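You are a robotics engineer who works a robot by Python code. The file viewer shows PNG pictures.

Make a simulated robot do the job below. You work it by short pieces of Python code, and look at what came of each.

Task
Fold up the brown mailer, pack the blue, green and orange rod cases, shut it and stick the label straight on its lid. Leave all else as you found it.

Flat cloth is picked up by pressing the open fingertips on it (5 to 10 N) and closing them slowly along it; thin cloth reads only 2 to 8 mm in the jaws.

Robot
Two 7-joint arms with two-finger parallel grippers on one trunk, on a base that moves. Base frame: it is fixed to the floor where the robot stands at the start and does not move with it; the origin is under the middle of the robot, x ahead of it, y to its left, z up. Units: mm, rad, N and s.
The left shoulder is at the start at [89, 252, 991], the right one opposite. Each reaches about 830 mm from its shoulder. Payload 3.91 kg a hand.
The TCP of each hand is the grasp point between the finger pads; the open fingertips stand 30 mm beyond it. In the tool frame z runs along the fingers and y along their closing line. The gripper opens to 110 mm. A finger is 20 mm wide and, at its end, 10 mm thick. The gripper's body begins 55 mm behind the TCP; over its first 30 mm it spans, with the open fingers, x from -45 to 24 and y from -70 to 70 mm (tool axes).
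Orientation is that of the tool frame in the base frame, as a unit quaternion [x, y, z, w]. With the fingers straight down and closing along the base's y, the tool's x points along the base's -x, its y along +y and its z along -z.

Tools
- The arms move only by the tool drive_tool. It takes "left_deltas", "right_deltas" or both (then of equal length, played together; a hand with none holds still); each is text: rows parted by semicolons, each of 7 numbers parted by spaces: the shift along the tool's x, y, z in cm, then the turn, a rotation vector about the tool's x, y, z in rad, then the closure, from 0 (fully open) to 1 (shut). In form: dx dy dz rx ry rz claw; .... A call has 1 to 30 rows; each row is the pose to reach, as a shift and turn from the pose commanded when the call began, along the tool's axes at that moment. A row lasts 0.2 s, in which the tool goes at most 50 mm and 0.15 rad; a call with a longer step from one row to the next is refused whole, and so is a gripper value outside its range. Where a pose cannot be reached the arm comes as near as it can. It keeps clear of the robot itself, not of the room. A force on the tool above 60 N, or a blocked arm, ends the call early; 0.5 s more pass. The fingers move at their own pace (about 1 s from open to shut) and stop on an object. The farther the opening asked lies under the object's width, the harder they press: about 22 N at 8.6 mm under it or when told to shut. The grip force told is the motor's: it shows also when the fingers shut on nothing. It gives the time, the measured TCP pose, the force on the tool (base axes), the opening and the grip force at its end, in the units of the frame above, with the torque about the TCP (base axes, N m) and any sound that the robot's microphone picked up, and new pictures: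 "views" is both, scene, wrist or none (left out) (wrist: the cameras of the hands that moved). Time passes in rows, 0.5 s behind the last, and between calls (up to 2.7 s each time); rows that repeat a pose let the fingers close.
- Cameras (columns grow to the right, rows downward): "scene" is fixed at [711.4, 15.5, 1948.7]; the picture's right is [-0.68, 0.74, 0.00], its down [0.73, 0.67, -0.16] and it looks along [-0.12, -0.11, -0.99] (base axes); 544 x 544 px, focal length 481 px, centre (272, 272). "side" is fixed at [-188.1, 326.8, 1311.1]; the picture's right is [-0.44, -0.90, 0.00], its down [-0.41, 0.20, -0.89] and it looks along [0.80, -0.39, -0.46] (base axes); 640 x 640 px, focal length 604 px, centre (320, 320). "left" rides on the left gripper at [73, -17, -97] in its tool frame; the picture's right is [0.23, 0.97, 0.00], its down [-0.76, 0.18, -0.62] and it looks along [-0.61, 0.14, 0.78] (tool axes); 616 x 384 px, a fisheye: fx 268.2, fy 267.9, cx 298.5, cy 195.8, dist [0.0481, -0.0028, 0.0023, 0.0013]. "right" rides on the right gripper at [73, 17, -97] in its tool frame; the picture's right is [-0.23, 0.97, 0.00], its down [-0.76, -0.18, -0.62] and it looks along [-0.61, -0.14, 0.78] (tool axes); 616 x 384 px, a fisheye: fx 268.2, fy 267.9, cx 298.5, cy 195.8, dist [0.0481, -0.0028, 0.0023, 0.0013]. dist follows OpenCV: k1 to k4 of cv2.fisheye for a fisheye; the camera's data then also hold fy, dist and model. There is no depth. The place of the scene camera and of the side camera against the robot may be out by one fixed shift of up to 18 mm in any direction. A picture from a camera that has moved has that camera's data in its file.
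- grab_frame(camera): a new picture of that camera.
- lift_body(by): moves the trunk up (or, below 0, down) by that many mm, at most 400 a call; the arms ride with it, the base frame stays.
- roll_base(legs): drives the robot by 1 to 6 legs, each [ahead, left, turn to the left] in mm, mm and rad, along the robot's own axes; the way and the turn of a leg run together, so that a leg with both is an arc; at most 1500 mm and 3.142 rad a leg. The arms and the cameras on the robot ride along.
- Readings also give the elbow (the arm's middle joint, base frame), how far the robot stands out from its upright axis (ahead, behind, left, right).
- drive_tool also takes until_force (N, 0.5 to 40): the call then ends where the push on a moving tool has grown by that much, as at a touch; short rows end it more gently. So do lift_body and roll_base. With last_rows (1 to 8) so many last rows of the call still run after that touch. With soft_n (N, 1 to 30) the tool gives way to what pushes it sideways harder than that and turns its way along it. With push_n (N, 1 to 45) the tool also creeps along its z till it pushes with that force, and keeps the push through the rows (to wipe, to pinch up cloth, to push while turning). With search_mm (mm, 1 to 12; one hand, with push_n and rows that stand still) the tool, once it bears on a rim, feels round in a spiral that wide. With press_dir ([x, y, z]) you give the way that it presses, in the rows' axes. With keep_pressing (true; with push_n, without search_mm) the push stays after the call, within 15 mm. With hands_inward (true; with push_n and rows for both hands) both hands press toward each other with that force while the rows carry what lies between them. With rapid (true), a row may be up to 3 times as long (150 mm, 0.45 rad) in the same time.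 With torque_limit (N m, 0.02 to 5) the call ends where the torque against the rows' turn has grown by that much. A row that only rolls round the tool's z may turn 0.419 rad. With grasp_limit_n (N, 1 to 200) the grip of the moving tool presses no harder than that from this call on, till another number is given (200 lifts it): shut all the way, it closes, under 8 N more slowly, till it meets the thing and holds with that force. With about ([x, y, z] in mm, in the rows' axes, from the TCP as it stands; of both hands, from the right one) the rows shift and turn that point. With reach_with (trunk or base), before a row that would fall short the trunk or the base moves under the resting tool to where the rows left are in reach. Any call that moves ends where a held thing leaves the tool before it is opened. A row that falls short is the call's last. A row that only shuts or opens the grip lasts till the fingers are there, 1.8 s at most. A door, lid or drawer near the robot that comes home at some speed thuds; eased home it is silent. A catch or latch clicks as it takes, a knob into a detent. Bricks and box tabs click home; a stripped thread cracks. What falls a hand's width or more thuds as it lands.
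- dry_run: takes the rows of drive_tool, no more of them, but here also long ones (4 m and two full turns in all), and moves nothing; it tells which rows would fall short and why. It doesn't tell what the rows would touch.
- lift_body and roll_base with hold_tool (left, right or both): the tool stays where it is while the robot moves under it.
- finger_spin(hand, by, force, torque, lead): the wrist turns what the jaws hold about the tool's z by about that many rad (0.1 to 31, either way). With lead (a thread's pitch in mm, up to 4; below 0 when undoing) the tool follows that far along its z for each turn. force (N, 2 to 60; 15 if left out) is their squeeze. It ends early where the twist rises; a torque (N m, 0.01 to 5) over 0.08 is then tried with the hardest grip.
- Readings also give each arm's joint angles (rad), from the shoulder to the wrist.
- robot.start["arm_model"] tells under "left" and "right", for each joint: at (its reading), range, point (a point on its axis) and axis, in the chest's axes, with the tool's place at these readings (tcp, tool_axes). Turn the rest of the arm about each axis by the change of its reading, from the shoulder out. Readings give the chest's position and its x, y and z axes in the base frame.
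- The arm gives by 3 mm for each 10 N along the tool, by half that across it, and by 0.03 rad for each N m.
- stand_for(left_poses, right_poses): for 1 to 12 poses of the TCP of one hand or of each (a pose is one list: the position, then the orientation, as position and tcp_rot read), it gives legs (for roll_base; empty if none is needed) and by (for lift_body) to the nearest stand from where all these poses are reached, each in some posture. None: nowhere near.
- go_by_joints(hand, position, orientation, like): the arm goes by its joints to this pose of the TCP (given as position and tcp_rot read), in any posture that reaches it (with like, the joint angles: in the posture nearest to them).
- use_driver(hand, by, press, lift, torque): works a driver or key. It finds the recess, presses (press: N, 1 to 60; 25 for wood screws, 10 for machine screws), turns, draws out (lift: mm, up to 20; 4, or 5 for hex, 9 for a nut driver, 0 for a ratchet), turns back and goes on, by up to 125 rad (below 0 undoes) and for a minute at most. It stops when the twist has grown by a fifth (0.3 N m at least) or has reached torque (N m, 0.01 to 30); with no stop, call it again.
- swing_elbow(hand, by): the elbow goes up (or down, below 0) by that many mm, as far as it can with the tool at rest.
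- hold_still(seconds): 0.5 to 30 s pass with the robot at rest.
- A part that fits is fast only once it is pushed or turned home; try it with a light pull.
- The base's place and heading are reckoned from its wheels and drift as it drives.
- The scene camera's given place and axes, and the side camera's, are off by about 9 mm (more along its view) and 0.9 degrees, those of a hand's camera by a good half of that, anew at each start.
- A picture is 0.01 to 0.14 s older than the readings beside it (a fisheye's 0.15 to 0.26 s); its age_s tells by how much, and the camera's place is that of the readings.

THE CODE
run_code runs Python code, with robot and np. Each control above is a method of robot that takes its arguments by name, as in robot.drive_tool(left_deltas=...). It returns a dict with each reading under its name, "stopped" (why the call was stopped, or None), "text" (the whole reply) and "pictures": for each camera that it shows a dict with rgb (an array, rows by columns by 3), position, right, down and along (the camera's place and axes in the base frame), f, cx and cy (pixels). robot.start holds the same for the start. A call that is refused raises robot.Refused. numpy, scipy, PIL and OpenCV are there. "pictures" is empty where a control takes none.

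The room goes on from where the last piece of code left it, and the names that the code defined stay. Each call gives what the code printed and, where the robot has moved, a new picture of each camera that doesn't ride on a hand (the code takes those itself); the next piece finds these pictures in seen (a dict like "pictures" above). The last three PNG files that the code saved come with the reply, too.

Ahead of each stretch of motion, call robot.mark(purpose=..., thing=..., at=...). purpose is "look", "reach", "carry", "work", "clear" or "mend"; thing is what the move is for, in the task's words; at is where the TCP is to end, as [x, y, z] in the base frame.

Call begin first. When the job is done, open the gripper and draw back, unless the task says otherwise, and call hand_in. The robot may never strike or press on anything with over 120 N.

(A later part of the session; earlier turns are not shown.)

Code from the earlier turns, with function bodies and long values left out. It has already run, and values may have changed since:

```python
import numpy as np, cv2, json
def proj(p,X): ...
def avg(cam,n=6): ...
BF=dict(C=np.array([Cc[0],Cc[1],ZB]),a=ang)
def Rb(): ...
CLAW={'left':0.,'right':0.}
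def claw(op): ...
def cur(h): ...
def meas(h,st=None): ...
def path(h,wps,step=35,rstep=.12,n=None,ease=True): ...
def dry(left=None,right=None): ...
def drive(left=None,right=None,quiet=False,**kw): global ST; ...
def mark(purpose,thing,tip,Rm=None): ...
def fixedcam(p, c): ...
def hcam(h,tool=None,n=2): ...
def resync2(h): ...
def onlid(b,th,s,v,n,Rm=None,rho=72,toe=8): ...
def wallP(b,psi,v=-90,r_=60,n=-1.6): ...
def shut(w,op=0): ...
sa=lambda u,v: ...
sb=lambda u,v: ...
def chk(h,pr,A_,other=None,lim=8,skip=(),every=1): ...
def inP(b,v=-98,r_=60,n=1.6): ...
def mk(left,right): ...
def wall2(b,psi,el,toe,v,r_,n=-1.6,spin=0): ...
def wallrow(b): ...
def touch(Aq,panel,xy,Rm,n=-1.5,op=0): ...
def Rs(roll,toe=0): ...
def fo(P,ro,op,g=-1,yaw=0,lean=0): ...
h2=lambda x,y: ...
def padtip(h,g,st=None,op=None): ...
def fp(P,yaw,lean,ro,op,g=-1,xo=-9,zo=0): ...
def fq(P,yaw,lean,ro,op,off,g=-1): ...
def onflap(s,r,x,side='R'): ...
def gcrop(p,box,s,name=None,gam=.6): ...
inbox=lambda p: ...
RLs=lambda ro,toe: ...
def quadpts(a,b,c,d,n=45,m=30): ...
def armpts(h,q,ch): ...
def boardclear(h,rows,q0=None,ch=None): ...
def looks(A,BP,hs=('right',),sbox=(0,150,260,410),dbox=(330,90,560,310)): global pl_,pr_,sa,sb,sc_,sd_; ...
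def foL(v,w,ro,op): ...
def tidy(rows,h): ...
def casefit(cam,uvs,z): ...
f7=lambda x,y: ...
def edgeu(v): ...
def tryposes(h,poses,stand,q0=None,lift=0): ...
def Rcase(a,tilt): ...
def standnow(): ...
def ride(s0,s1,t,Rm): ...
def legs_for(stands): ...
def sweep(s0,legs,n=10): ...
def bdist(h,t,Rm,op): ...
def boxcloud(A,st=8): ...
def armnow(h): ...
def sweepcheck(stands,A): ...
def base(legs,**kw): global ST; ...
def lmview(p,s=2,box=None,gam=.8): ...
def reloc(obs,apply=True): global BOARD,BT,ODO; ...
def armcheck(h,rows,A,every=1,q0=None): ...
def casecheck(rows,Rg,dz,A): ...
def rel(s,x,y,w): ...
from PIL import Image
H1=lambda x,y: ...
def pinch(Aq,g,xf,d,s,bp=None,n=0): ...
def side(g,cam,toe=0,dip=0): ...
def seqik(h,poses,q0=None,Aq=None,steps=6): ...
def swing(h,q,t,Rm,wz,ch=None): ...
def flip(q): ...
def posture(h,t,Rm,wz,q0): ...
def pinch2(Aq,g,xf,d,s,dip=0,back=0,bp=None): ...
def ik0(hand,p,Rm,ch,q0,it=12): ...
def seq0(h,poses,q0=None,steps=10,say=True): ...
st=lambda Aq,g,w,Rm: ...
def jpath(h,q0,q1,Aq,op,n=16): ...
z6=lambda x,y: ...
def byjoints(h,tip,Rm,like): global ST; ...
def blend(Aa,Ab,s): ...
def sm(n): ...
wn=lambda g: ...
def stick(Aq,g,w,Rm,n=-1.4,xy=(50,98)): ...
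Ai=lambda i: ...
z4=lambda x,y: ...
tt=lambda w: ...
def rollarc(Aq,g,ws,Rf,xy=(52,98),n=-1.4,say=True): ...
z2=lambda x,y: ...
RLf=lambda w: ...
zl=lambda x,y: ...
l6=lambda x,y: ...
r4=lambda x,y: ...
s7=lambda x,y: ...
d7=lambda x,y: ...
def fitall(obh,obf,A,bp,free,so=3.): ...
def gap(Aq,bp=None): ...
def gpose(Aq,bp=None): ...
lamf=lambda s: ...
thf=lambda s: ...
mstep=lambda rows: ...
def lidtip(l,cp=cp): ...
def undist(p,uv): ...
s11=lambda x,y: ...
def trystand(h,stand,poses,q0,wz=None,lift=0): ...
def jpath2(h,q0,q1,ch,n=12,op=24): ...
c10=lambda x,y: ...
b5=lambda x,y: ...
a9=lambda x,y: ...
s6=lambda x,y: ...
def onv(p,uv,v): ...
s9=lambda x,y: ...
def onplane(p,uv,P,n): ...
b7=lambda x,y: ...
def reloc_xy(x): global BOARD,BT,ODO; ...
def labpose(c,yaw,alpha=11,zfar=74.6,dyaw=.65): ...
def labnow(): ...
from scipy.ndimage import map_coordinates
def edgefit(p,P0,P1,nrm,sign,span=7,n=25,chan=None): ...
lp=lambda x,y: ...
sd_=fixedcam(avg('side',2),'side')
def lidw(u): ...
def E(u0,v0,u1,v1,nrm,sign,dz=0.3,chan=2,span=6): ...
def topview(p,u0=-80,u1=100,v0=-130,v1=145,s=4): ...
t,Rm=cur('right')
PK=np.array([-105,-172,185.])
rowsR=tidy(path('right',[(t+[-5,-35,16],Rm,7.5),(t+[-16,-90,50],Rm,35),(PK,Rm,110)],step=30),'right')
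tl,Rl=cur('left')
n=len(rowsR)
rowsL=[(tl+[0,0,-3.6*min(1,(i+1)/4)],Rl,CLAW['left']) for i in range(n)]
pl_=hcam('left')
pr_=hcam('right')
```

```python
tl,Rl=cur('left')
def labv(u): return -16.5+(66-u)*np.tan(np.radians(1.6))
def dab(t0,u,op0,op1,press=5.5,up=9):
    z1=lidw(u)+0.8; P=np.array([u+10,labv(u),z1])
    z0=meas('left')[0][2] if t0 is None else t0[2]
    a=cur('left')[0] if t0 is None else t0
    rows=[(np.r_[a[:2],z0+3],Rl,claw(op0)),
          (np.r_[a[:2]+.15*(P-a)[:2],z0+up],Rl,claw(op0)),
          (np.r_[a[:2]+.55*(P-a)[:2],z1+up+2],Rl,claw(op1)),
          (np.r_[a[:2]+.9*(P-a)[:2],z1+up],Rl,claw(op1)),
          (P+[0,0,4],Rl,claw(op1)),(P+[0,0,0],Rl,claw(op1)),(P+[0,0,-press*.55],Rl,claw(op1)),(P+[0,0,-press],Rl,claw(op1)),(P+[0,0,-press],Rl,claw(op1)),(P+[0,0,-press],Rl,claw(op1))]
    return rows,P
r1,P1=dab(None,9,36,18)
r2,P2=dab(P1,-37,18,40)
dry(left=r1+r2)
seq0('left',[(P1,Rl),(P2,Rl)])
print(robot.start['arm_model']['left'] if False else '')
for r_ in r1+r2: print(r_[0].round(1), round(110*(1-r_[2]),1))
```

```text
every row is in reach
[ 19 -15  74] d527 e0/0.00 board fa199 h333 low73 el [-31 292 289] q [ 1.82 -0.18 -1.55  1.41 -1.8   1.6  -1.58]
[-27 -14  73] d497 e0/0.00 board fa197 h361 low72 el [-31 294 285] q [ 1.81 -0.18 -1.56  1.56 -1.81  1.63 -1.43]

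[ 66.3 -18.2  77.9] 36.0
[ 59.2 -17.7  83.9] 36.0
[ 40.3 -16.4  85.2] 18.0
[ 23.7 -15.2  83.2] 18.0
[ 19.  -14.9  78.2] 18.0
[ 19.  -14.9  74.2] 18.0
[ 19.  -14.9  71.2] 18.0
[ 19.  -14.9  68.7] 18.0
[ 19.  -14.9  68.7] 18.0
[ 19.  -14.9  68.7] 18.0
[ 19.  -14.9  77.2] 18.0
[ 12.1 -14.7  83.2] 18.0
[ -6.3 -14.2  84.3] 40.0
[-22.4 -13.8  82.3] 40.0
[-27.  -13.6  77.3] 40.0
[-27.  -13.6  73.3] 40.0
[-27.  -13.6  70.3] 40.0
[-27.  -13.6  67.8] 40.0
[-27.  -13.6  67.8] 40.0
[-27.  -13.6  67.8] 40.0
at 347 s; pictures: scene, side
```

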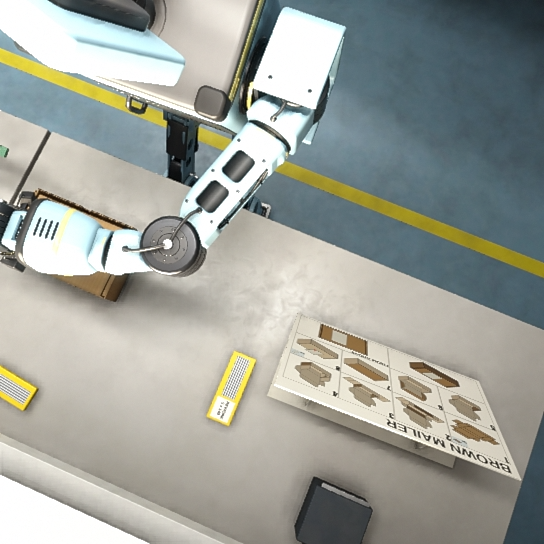

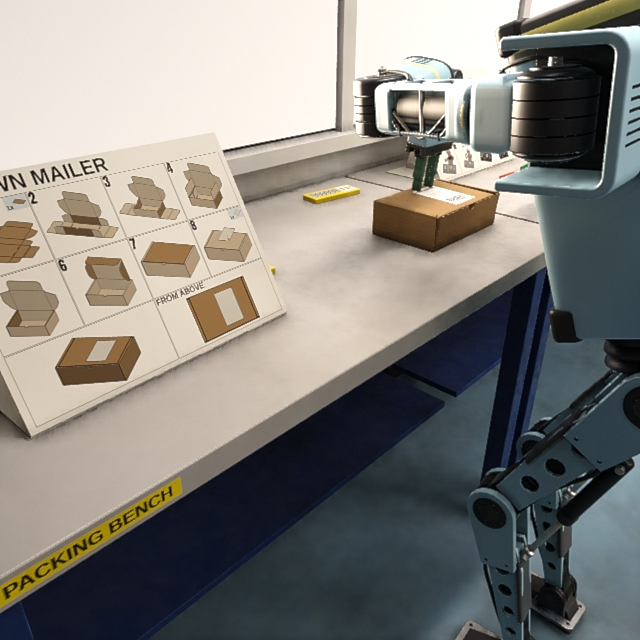

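```python
mark('work','label',P1,Rl)
drive(left=r1)
pl_=hcam('left')
Image.fromarray(topview(pl_)).save('a.png')
print('label left ',E(-20,23.5,58,21.3,[0,1,0],-1))
print('label right',E(-20,-51.5,58,-54,[0,1,0],1))
print('label far  ',E(65,-48,67,16,[1,0,0],-1))
print('lid hinge all',E(83,-100,87.5,110,[1,0,0],1))
```

```text
>> left joints allow a turn about the tool's z of: [1.396, -4.712] | stops so far: 2
L tip [ 16.2 -13.9  73.6] cmd [ 19.  -14.9  68.7] dR [ 0.   0.1 -0.1] F [-1.8  2.4 11.6] T [ 0.09  0.17 -0.02] op 17.9 g 0.1 q [ 1.82 -0.18 -1.55  1.42 -1.8   1.6  -1.58]
R tip [-105.3 -170.2  186.2] cmd [-105. -172.  185.] dR [-0.4 -0.  -0.4] F [ 0.6 -0.4  0.1] T [ 0.   -0.02 -0.01] op 110.0 g 0.0 q [ 1.86  1.76 -1.96  2.06 -0.06  1.22 -0.26]
label left  (array([11.8, 22.8, 73.8]), np.float64(-2.67), 20, np.float64(1.81))
label right (array([ 17.5, -51.9,  73.9]), np.float64(-2.04), 22, np.float64(0.09))
label far   (array([ 66.7, -14.5,  74.8]), np.float64(0.38), 23, np.float64(2.71))
lid hinge all (array([85.7, 12.8, 75.2]), np.float64(-1.52), 19, np.float64(1.27))
at 349 s; pictures: scene, side, a.png
```

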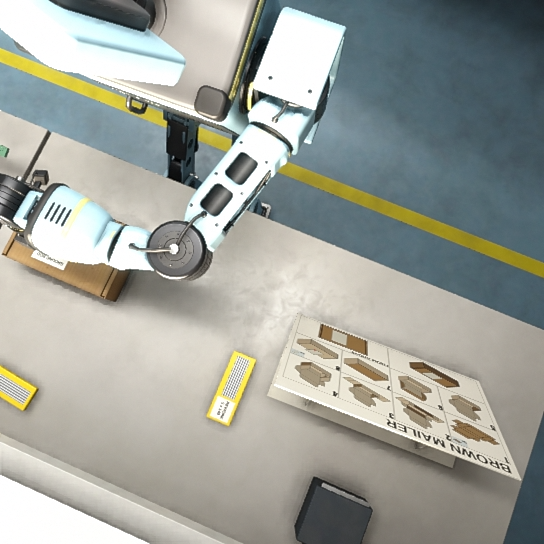

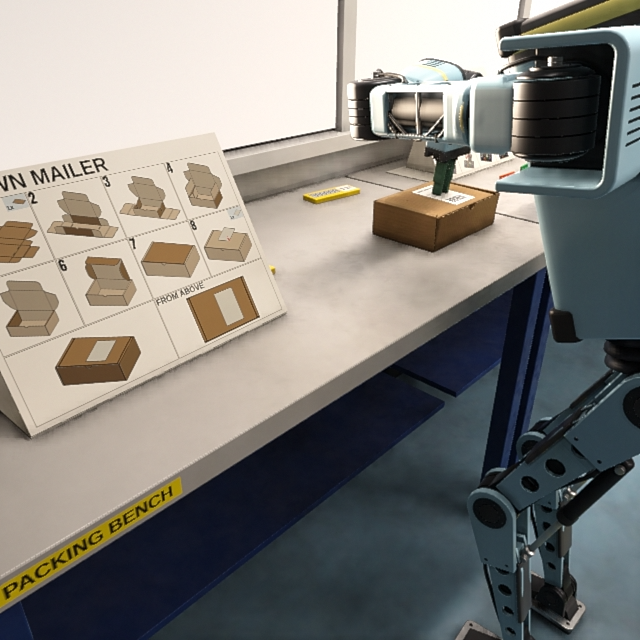

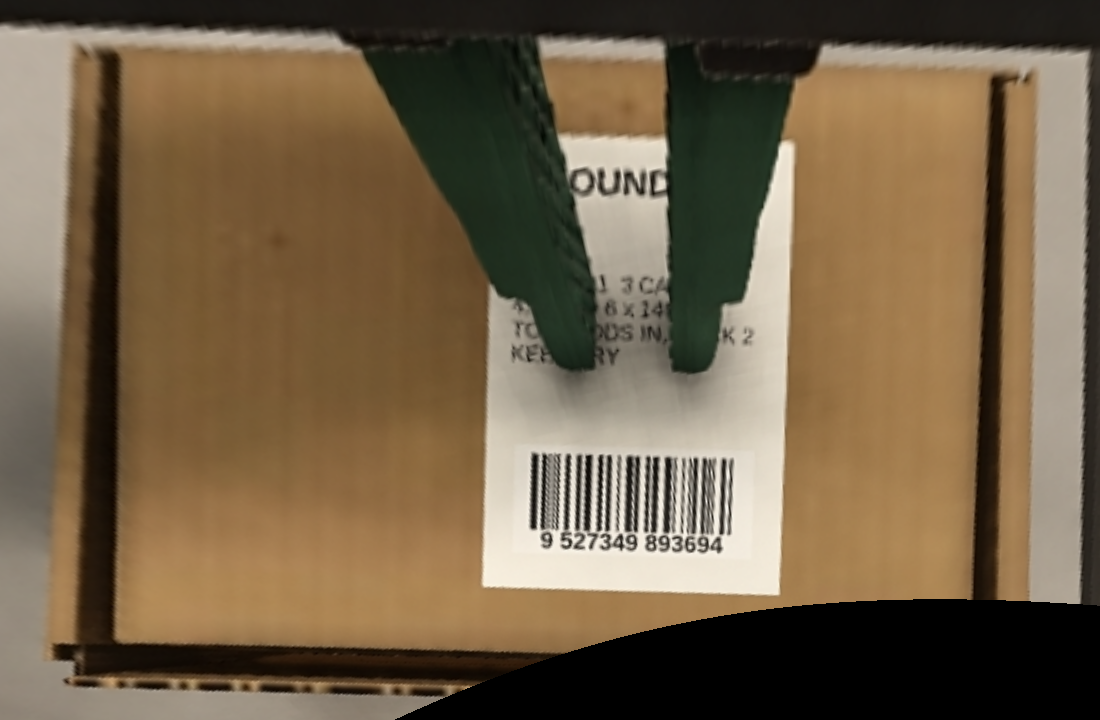

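```python
r2,P2=dab(None,-35,18,40,press=5.8)
mark('work','label',P2,Rl)
drive(left=r2)
pl_=hcam('left',n=2)
Image.fromarray(topview(pl_,u0=-100)).save('a.png')
Image.fromarray(pl_['rgb'].astype(np.uint8)).resize((1232,768),Image.LANCZOS).save('c.png')
```

```text
>> left joints allow a turn about the tool's z of: [1.571, -4.538] | stops so far: 2
L tip [-26.7 -12.8  71.7] cmd [-25.  -13.7  67.6] dR [-0.1  0.3 -0.1] F [ 1.8  1.2 11.7] T [-0.03  0.03  0.02] op 39.7 g 0.0 q [ 1.81 -0.17 -1.56  1.57 -1.8   1.62 -1.43]
R tip [-104.9 -170.2  186. ] cmd [-105. -172.  185.] dR [-0.3  0.1 -0.3] F [ 0.1 -0.  -0.7] T [-0.01  0.02  0.03] op 110.0 g 0.1 q [ 1.86  1.76 -1.96  2.06 -0.06  1.22 -0.26]
at 351 s; pictures: scene, side, a.png, c.png
```

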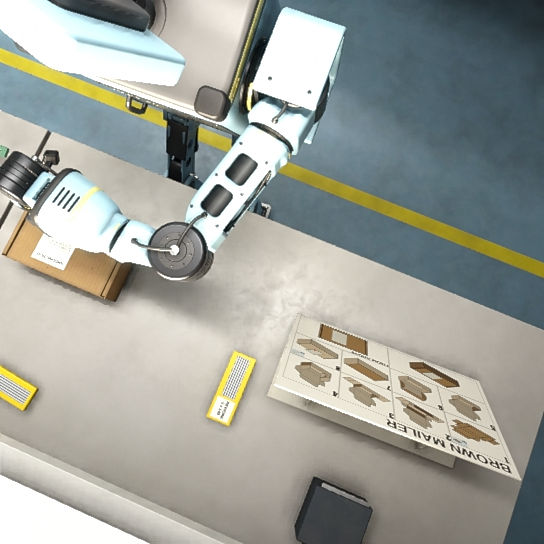

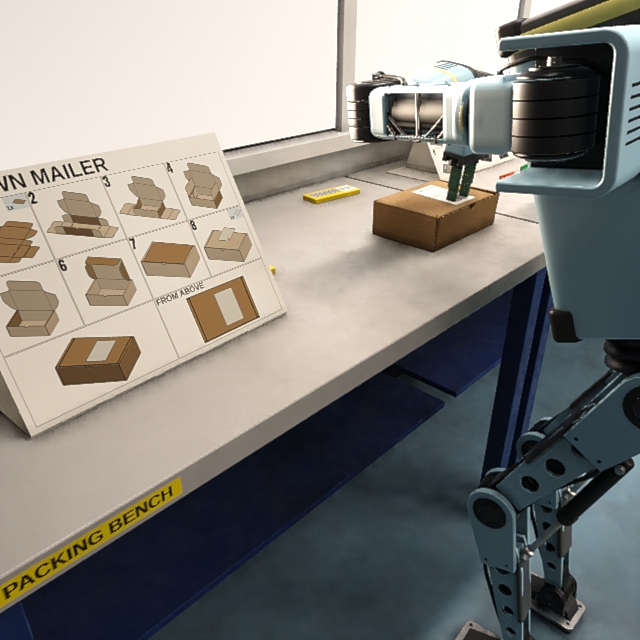

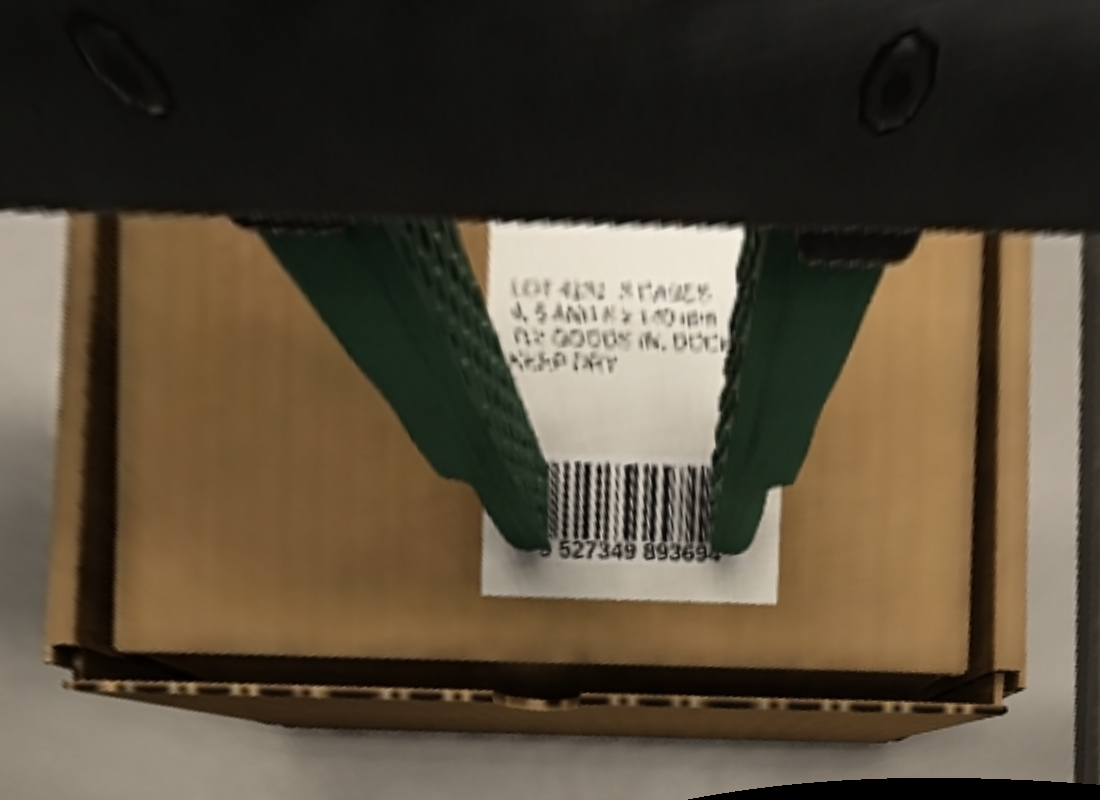

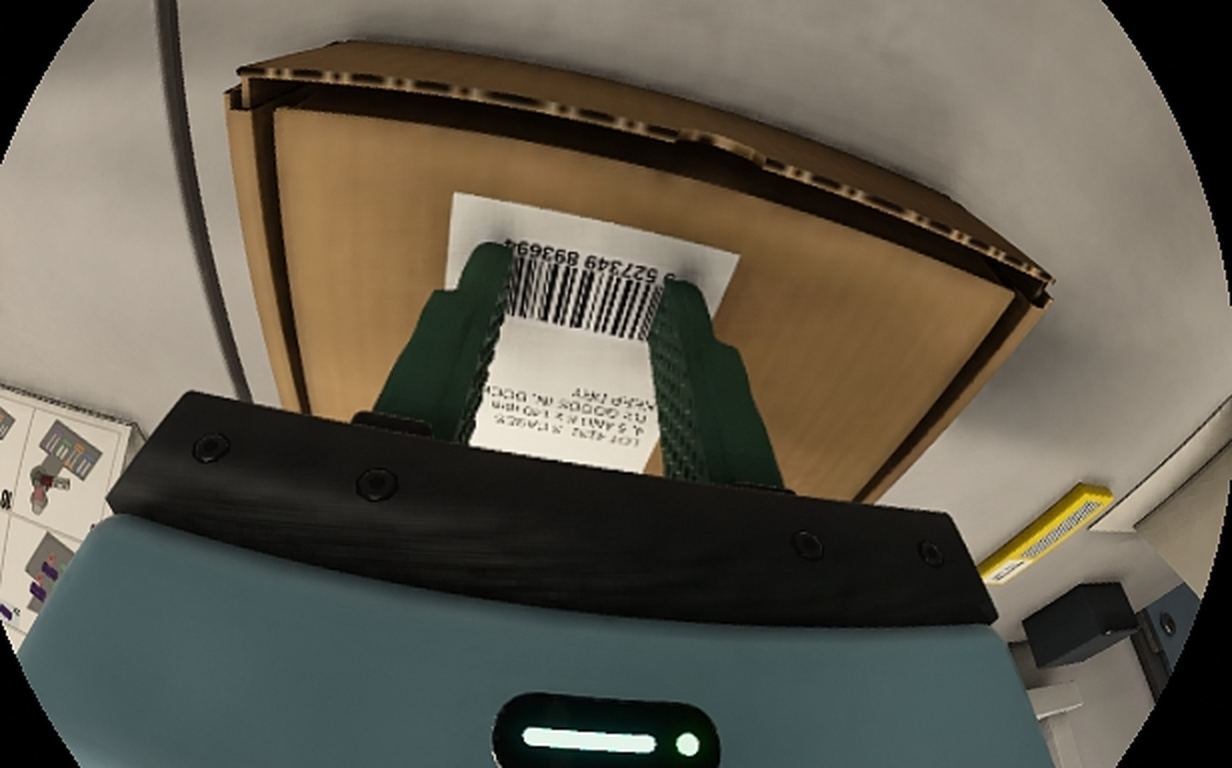

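```python
tl,Rl=cur('left')
PL=np.array([-110,150,190.])
rowsL=tidy(path('left',[(tl+[0,0,22],Rl,40),(tl+[-18,35,75],Rl,80),(PL,Rl,110)],step=32),'left')
for r_ in rowsL: print(r_[0].round(0), round(110*(1-r_[2]),1))
dry(left=rowsL)
seq0('left',[(r_[0],r_[1]) for r_ in rowsL[::2]+rowsL[-1:]])
```

```text
[-25. -14.  86.] 40.0
[-26. -11. 103.] 49.0
[-32.   1. 122.] 61.8
[-41.  17. 139.] 76.2
[-50.  34. 152.] 83.8
[-59.  53. 163.] 88.9
[-70.  73. 173.] 93.9
[-80.  93. 181.] 98.6
[-91. 113. 186.] 102.8
[-100.  132.  189.] 106.5
[-110.  150.  190.] 110.0
every row is in reach
[-25 -14  86] d499 e0/0.00 board fa199 h364 low84 el [-32 294 294] q [ 1.83 -0.18 -1.54  1.55 -1.78  1.63 -1.44]
[-32   1 122] d483 e0/0.00 board fa193 h390 low121 el [-28 306 312] q [ 1.89 -0.14 -1.48  1.63 -1.73  1.69 -1.41]
[-50  34 152] d448 e0/0.00 board fa172 h429 low150 el [-22 334 325] q [ 1.92 -0.06 -1.43  1.79 -1.67  1.75 -1.34]
[-70  73 173] d408 e0/0.00 board fa152 h402 low172 el [-19 366 334] q [ 1.94  0.04 -1.37  1.96 -1.6   1.79 -1.26]
[-91 113 186] d367 e0/0.00 board fa135 h376 low185 el [-19 398 338] q [ 1.95  0.13 -1.33  2.12 -1.53  1.82 -1.19]
[-110  150  190] d329 e0/0.00 board fa123 h354 low189 el [-22 429 338] q [ 1.95  0.22 -1.29  2.26 -1.48  1.83 -1.13]
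[-110  150  190] d329 e0/0.00 board fa123 h354 low189 el [-22 429 338] q [ 1.95  0.22 -1.29  2.26 -1.48  1.83 -1.13]
at 351 s; pictures: scene, side
```

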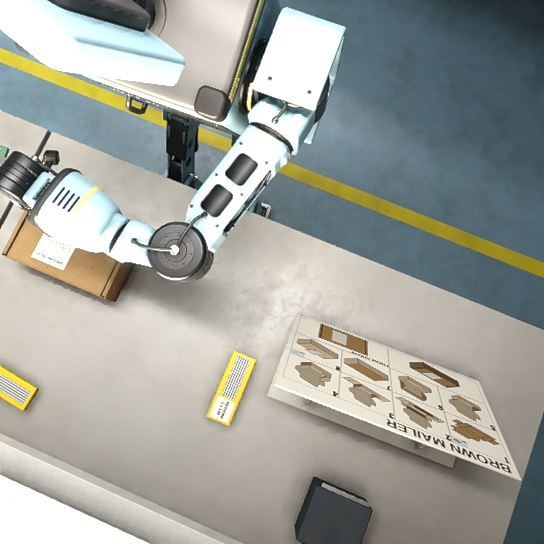

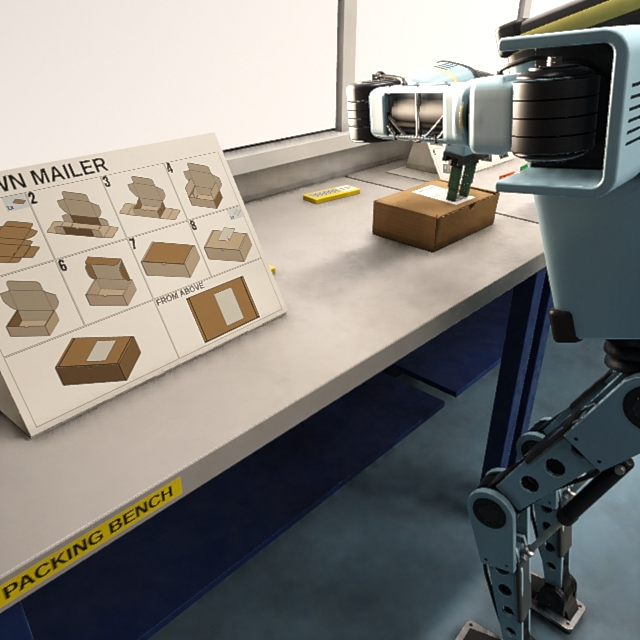

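```python
PL=np.array([-100,120,200.])
rowsL=tidy(path('left',[(tl+[0,0,24],Rl,40),(tl+[-18,35,80],Rl,80),(PL,Rl,110)],step=32),'left')
mark('clear','label',PL,Rl)
drive(left=rowsL)
sc_=fixedcam(avg('scene',3),'scene'); sd_=fixedcam(avg('side',3),'side'); pl_=hcam('left',n=2); pr_=hcam('right')
Image.fromarray(sc_['rgb'].astype(np.uint8)).crop((0,170,160,320)).resize((1120,1050),Image.LANCZOS).save('a.png')
Image.fromarray(sd_['rgb'].astype(np.uint8)).crop((350,150,530,270)).resize((1080,720),Image.LANCZOS).save('b.png')
Image.fromarray(np.vstack([np.array(Image.fromarray(p['rgb'].astype(np.uint8)).resize((1232,768),Image.LANCZOS)) for p in (pl_,pr_)])).save('c.png')
```

```text
>> left joints allow a turn about the tool's z of: [1.745, -4.538] | stops so far: 2
L tip [-100.5  121.1  199.4] cmd [-100.  120.  200.] dR [-0.3  0.2 -0.2] F [-0.8  0.1 -0.3] T [-0.01  0.    0.03] op 109.5 g 0.1 q [ 2.07  0.18 -1.37  2.16 -1.44  1.72 -1.17]
R tip [-103.5 -171.2  185.4] cmd [-105. -172.  185.] dR [-0.3  0.1 -0.3] F [-0.5  0.   0.4] T [-0.    0.02 -0.03] op 110.0 g 0.0 q [ 1.85  1.76 -1.97  2.05 -0.06  1.22 -0.26]
at 354 s; pictures: scene, side, a.png, b.png, c.png
```

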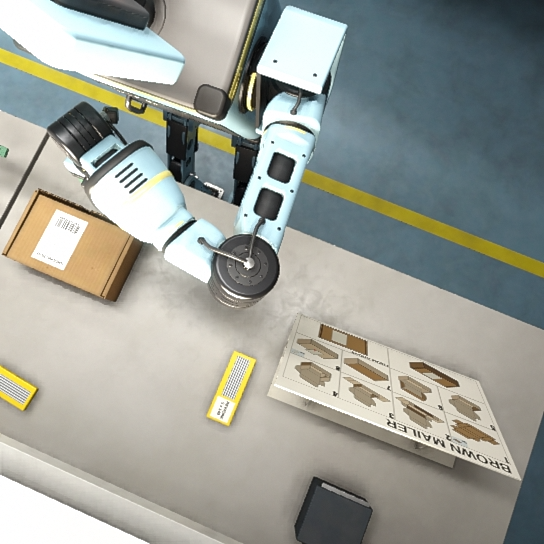

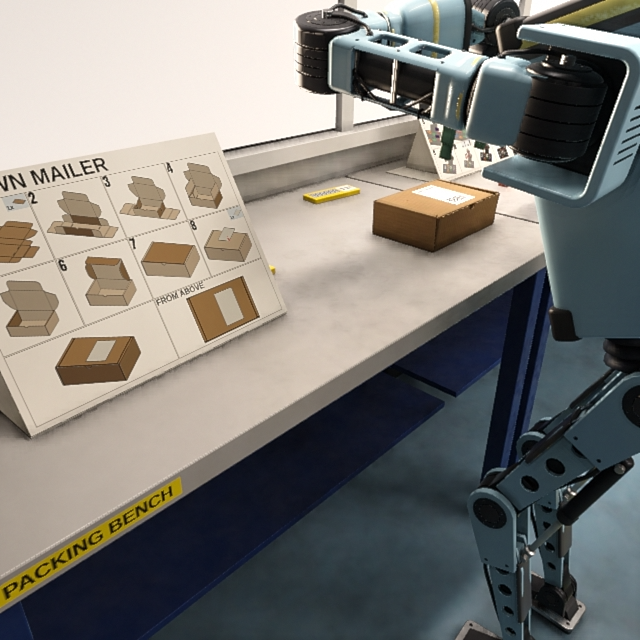

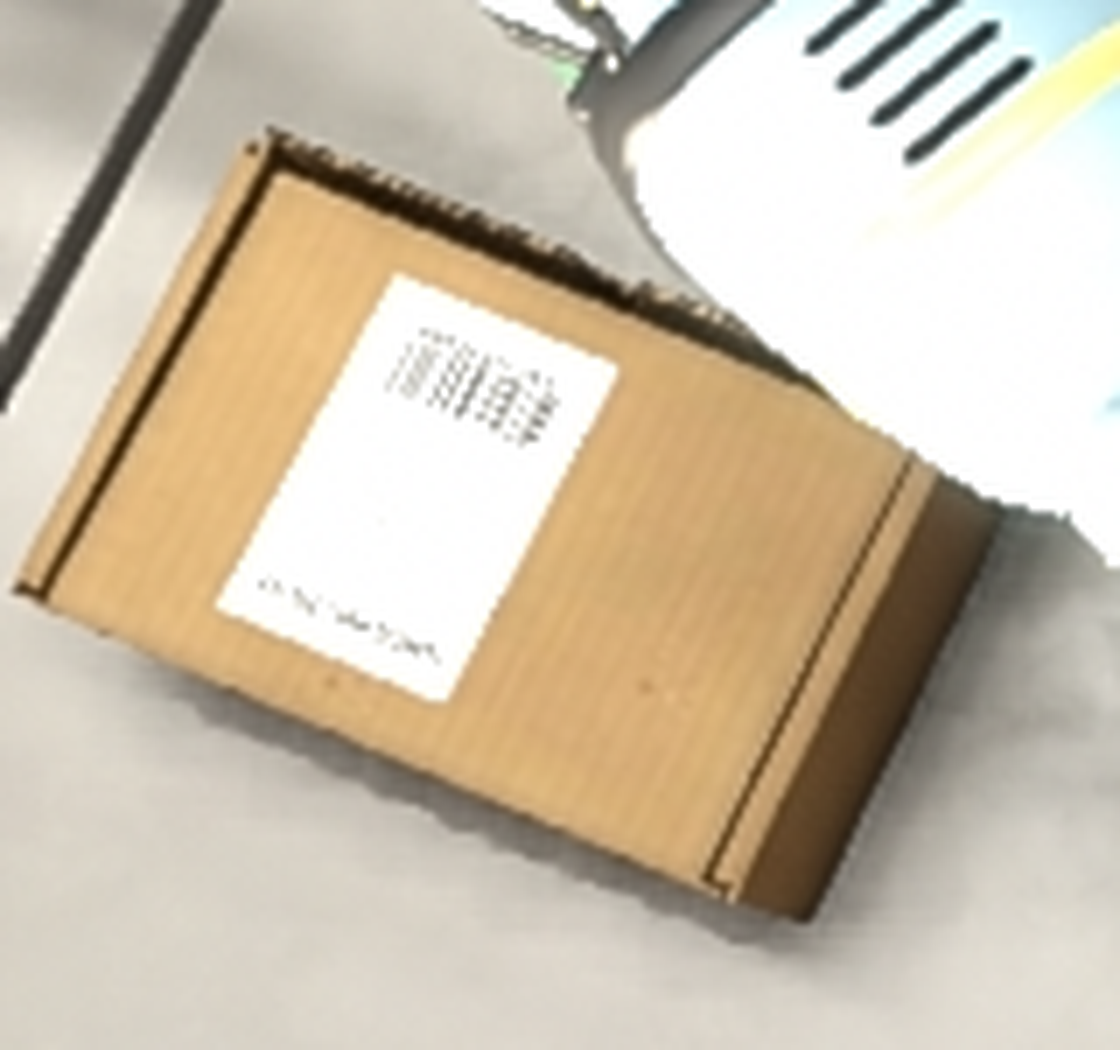

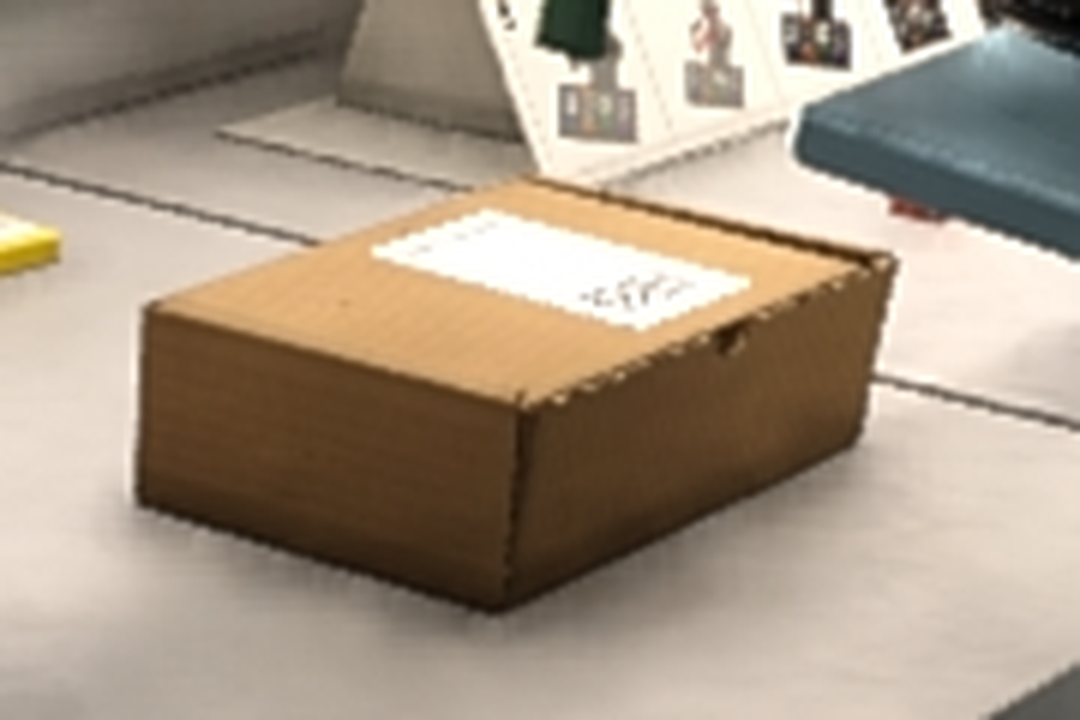

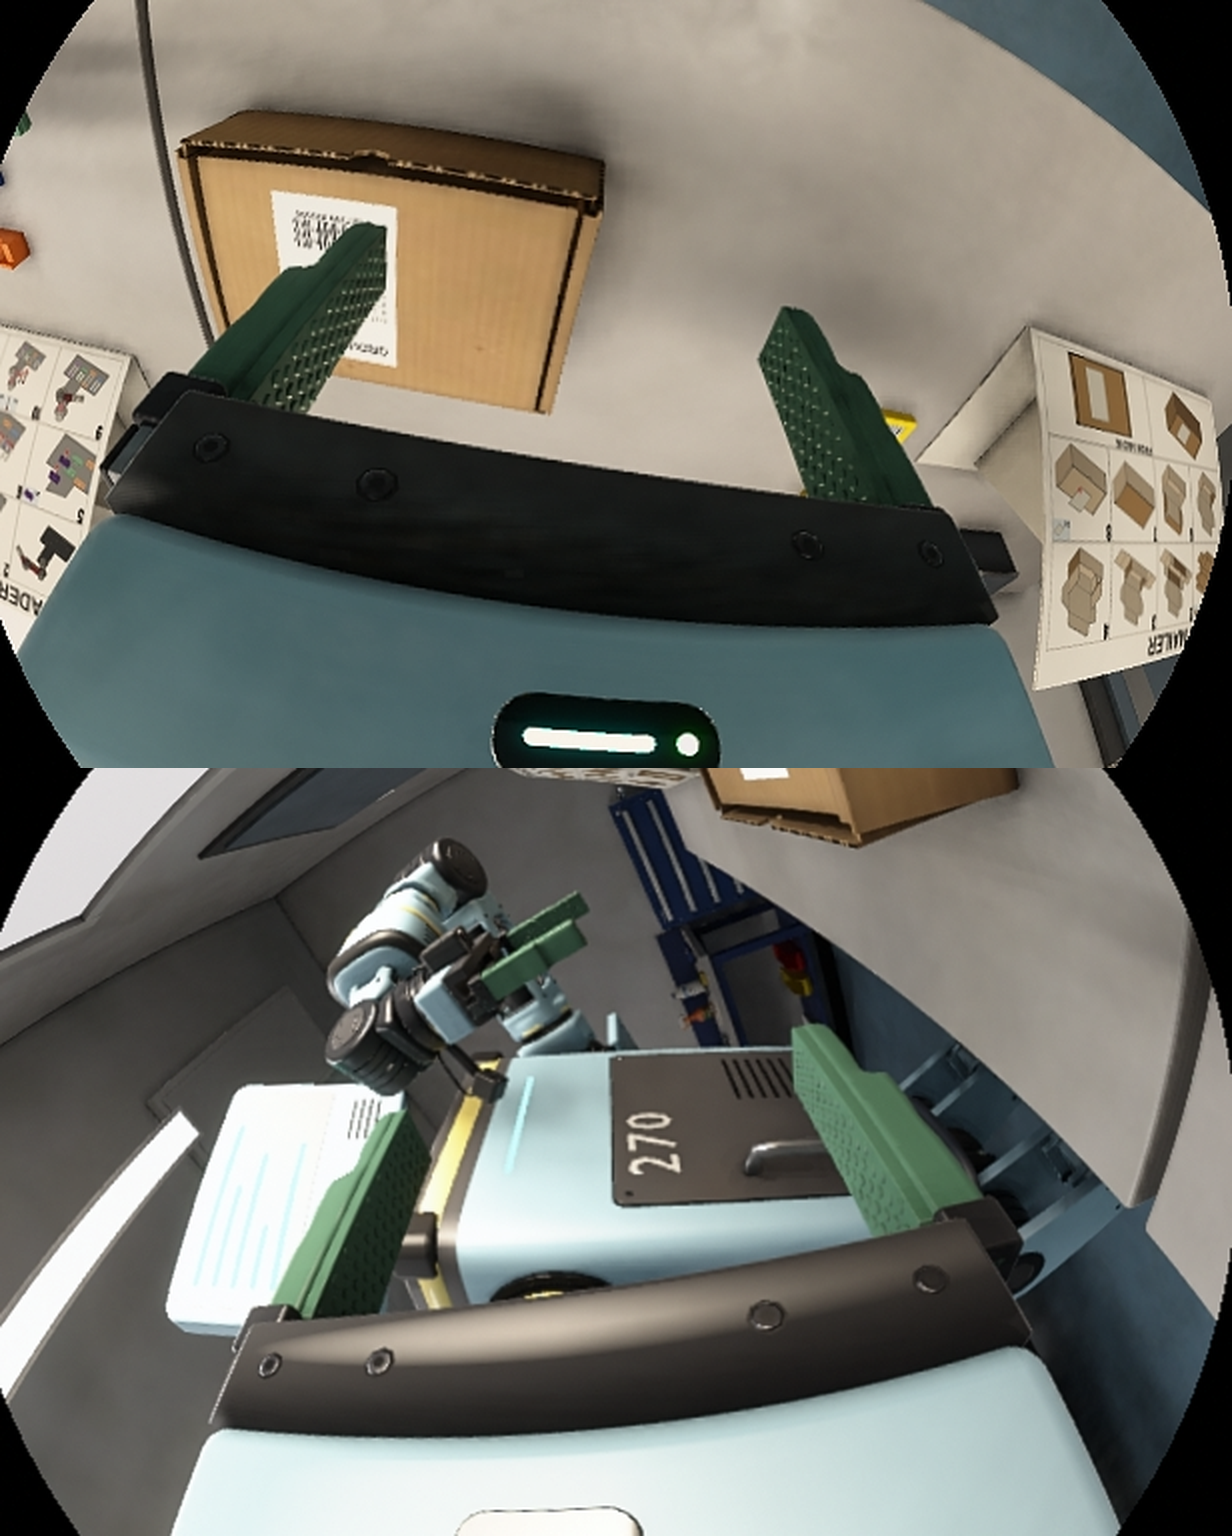

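```python
def E2(p,u0,v0,u1,v1,nrm,sign,dz=0.3,chan=2,span=8):
    return edgefit(p,np.array([u0,v0,lidw(u0)+dz]),np.array([u1,v1,lidw(u1)+dz]),np.array(nrm,float),sign,span=span,chan=chan,n=40)
print('label left ',E2(sc_,-40,24,58,21.3,[0,1,0],-1))
print('label right',E2(sc_,-40,-51,58,-54,[0,1,0],1))
print('label far  ',E2(sc_,65,-46,67,14,[1,0,0],-1))
print('lid hinge  ',E2(sc_,83,-90,87.5,100,[1,0,0],1))
print('lid front  ',E2(sc_,-65,-85,-62,60,[1,0,0],1,chan=0,span=5))
print('lid right  ',E2(sc_,-55,-98,75,-101,[0,1,0],1,chan=0,span=5))
Image.fromarray(topview(sc_,u0=-100,u1=110)).save('a.png')
s0=robot.start['pictures']
Image.fromarray(np.hstack([s0['scene']['rgb'],sc_['rgb'].astype(np.uint8)]).astype(np.uint8)).resize((1632,816),Image.LANCZOS).save('b.png')
Image.fromarray(np.hstack([s0['side']['rgb'],sd_['rgb'].astype(np.uint8)]).astype(np.uint8)).resize((1600,800),Image.LANCZOS).save('c.png')
```

```text
label left  (array([10.7, 24.3, 73.8]), np.float64(-2.24), 36, np.float64(0.19))
label right (array([ 10.1, -53.3,  73.8]), np.float64(-2.14), 39, np.float64(0.17))
label far   (array([ 64.8, -16. ,  74.8]), np.float64(-1.83), 40, np.float64(0.18))
lid hinge   (array([88.4,  8.6, 75.2]), np.float64(-2.19), 38, np.float64(0.7))
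lid front   (array([-66.1, -12.3,  72.3]), np.float64(-1.67), 36, np.float64(0.2))
lid right   (array([  10.3, -101.7,   73.8]), np.float64(-1.77), 36, np.float64(0.12))
at 354 s; pictures: a.png, b.png, c.png
```

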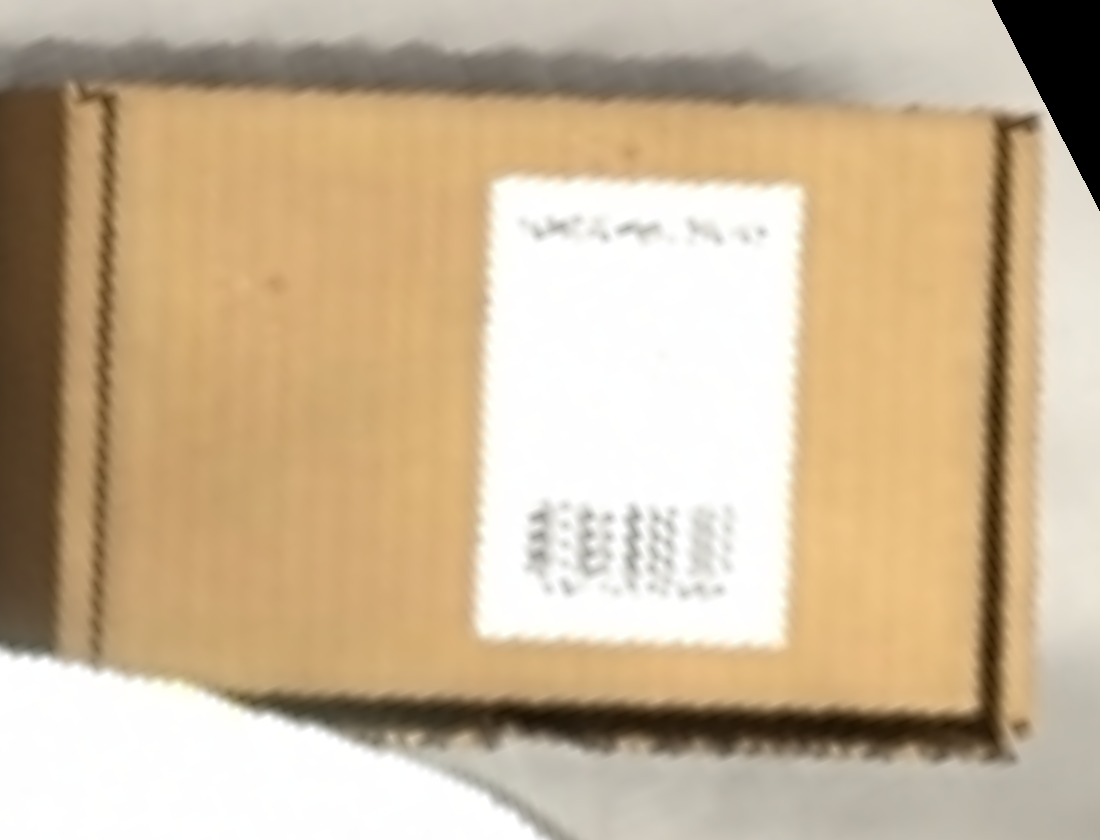

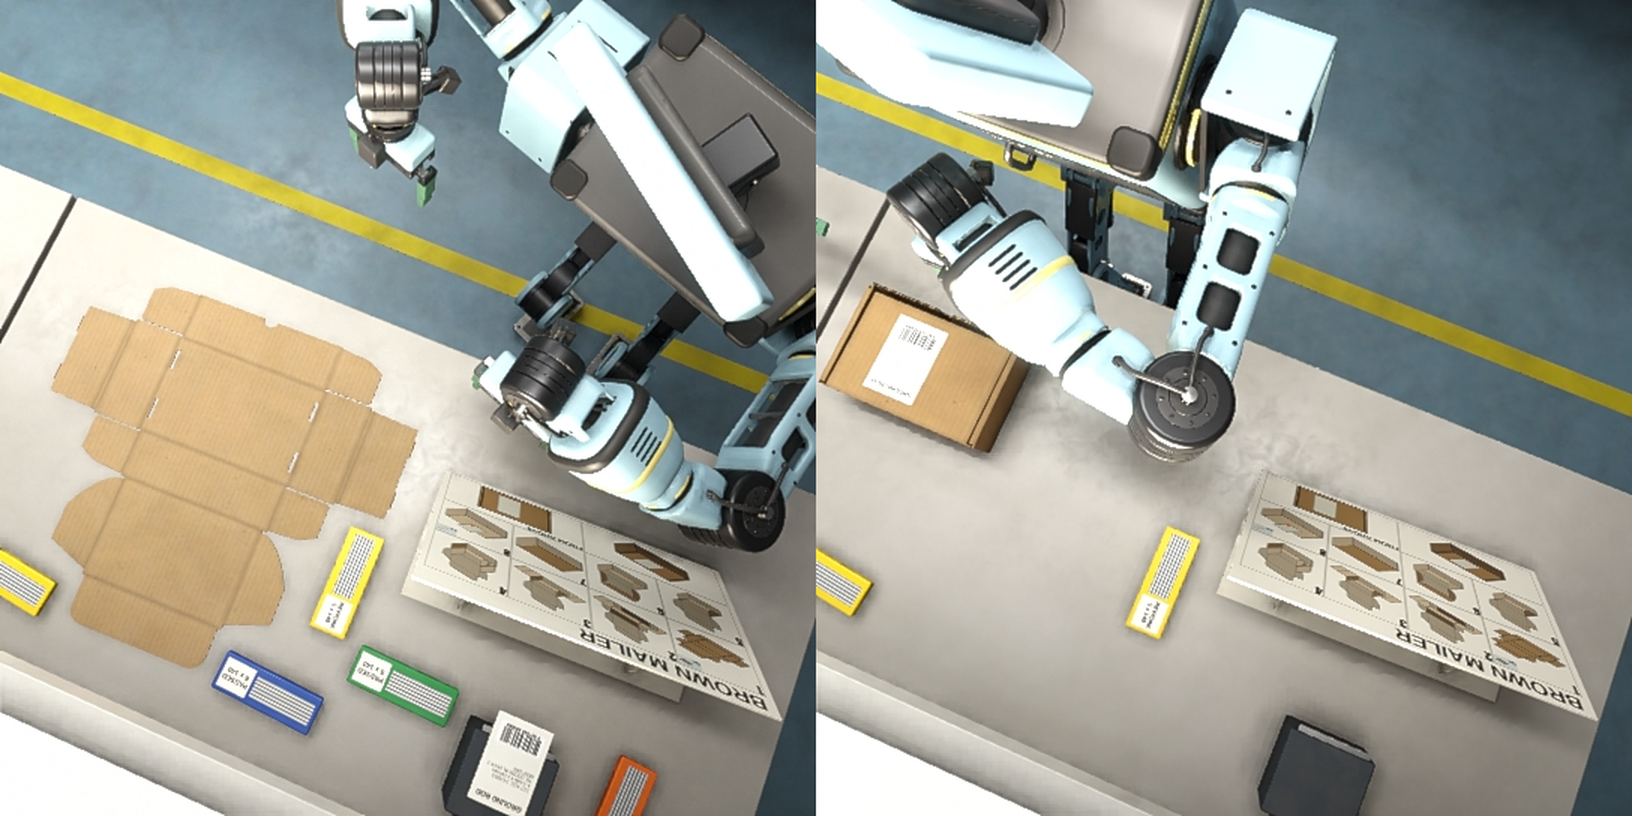

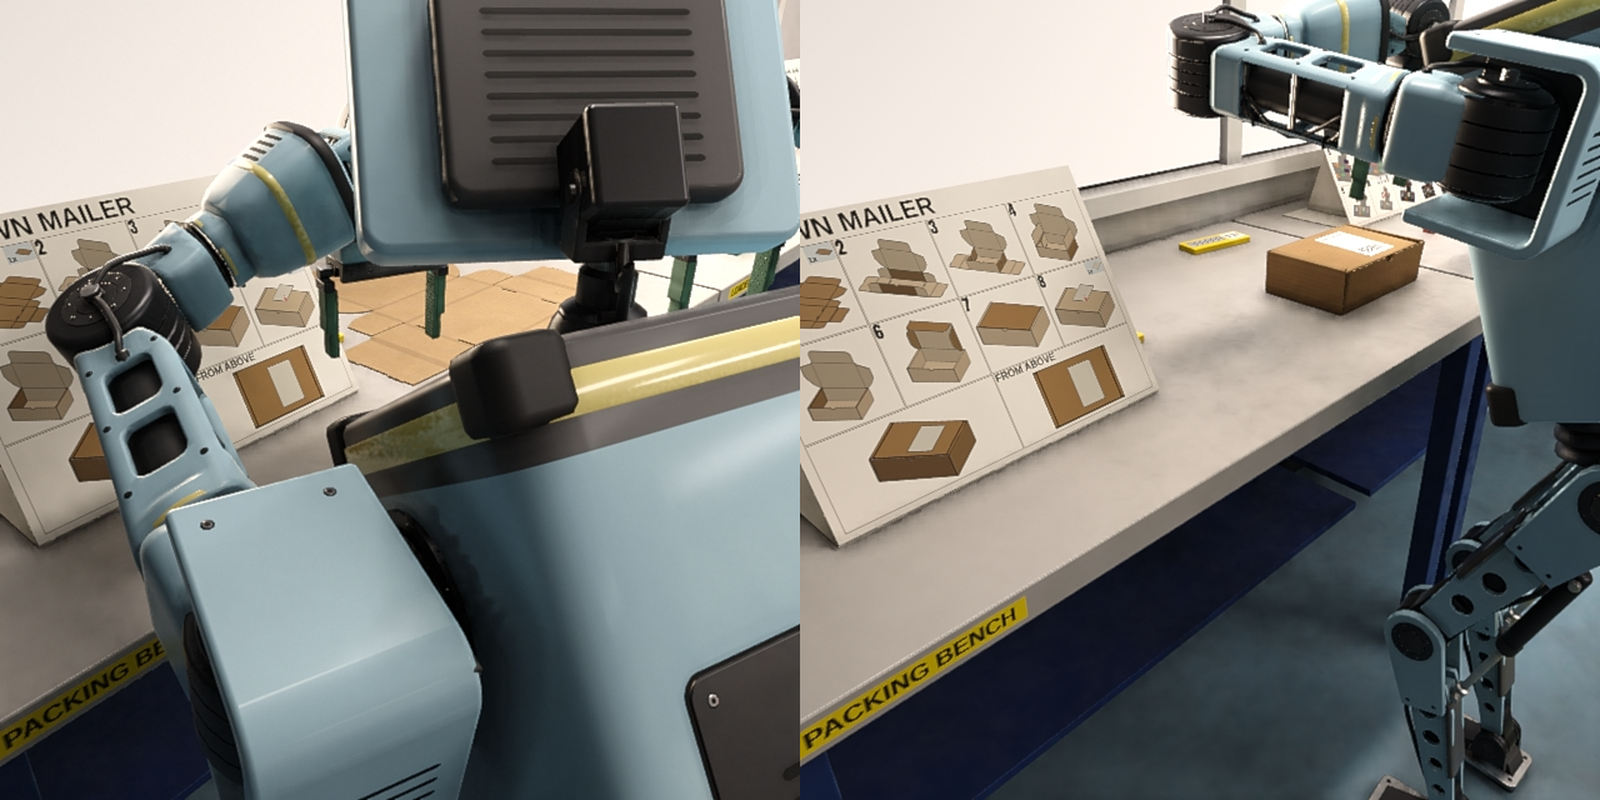

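Request:
hand_in()

```text
Handed in.
```

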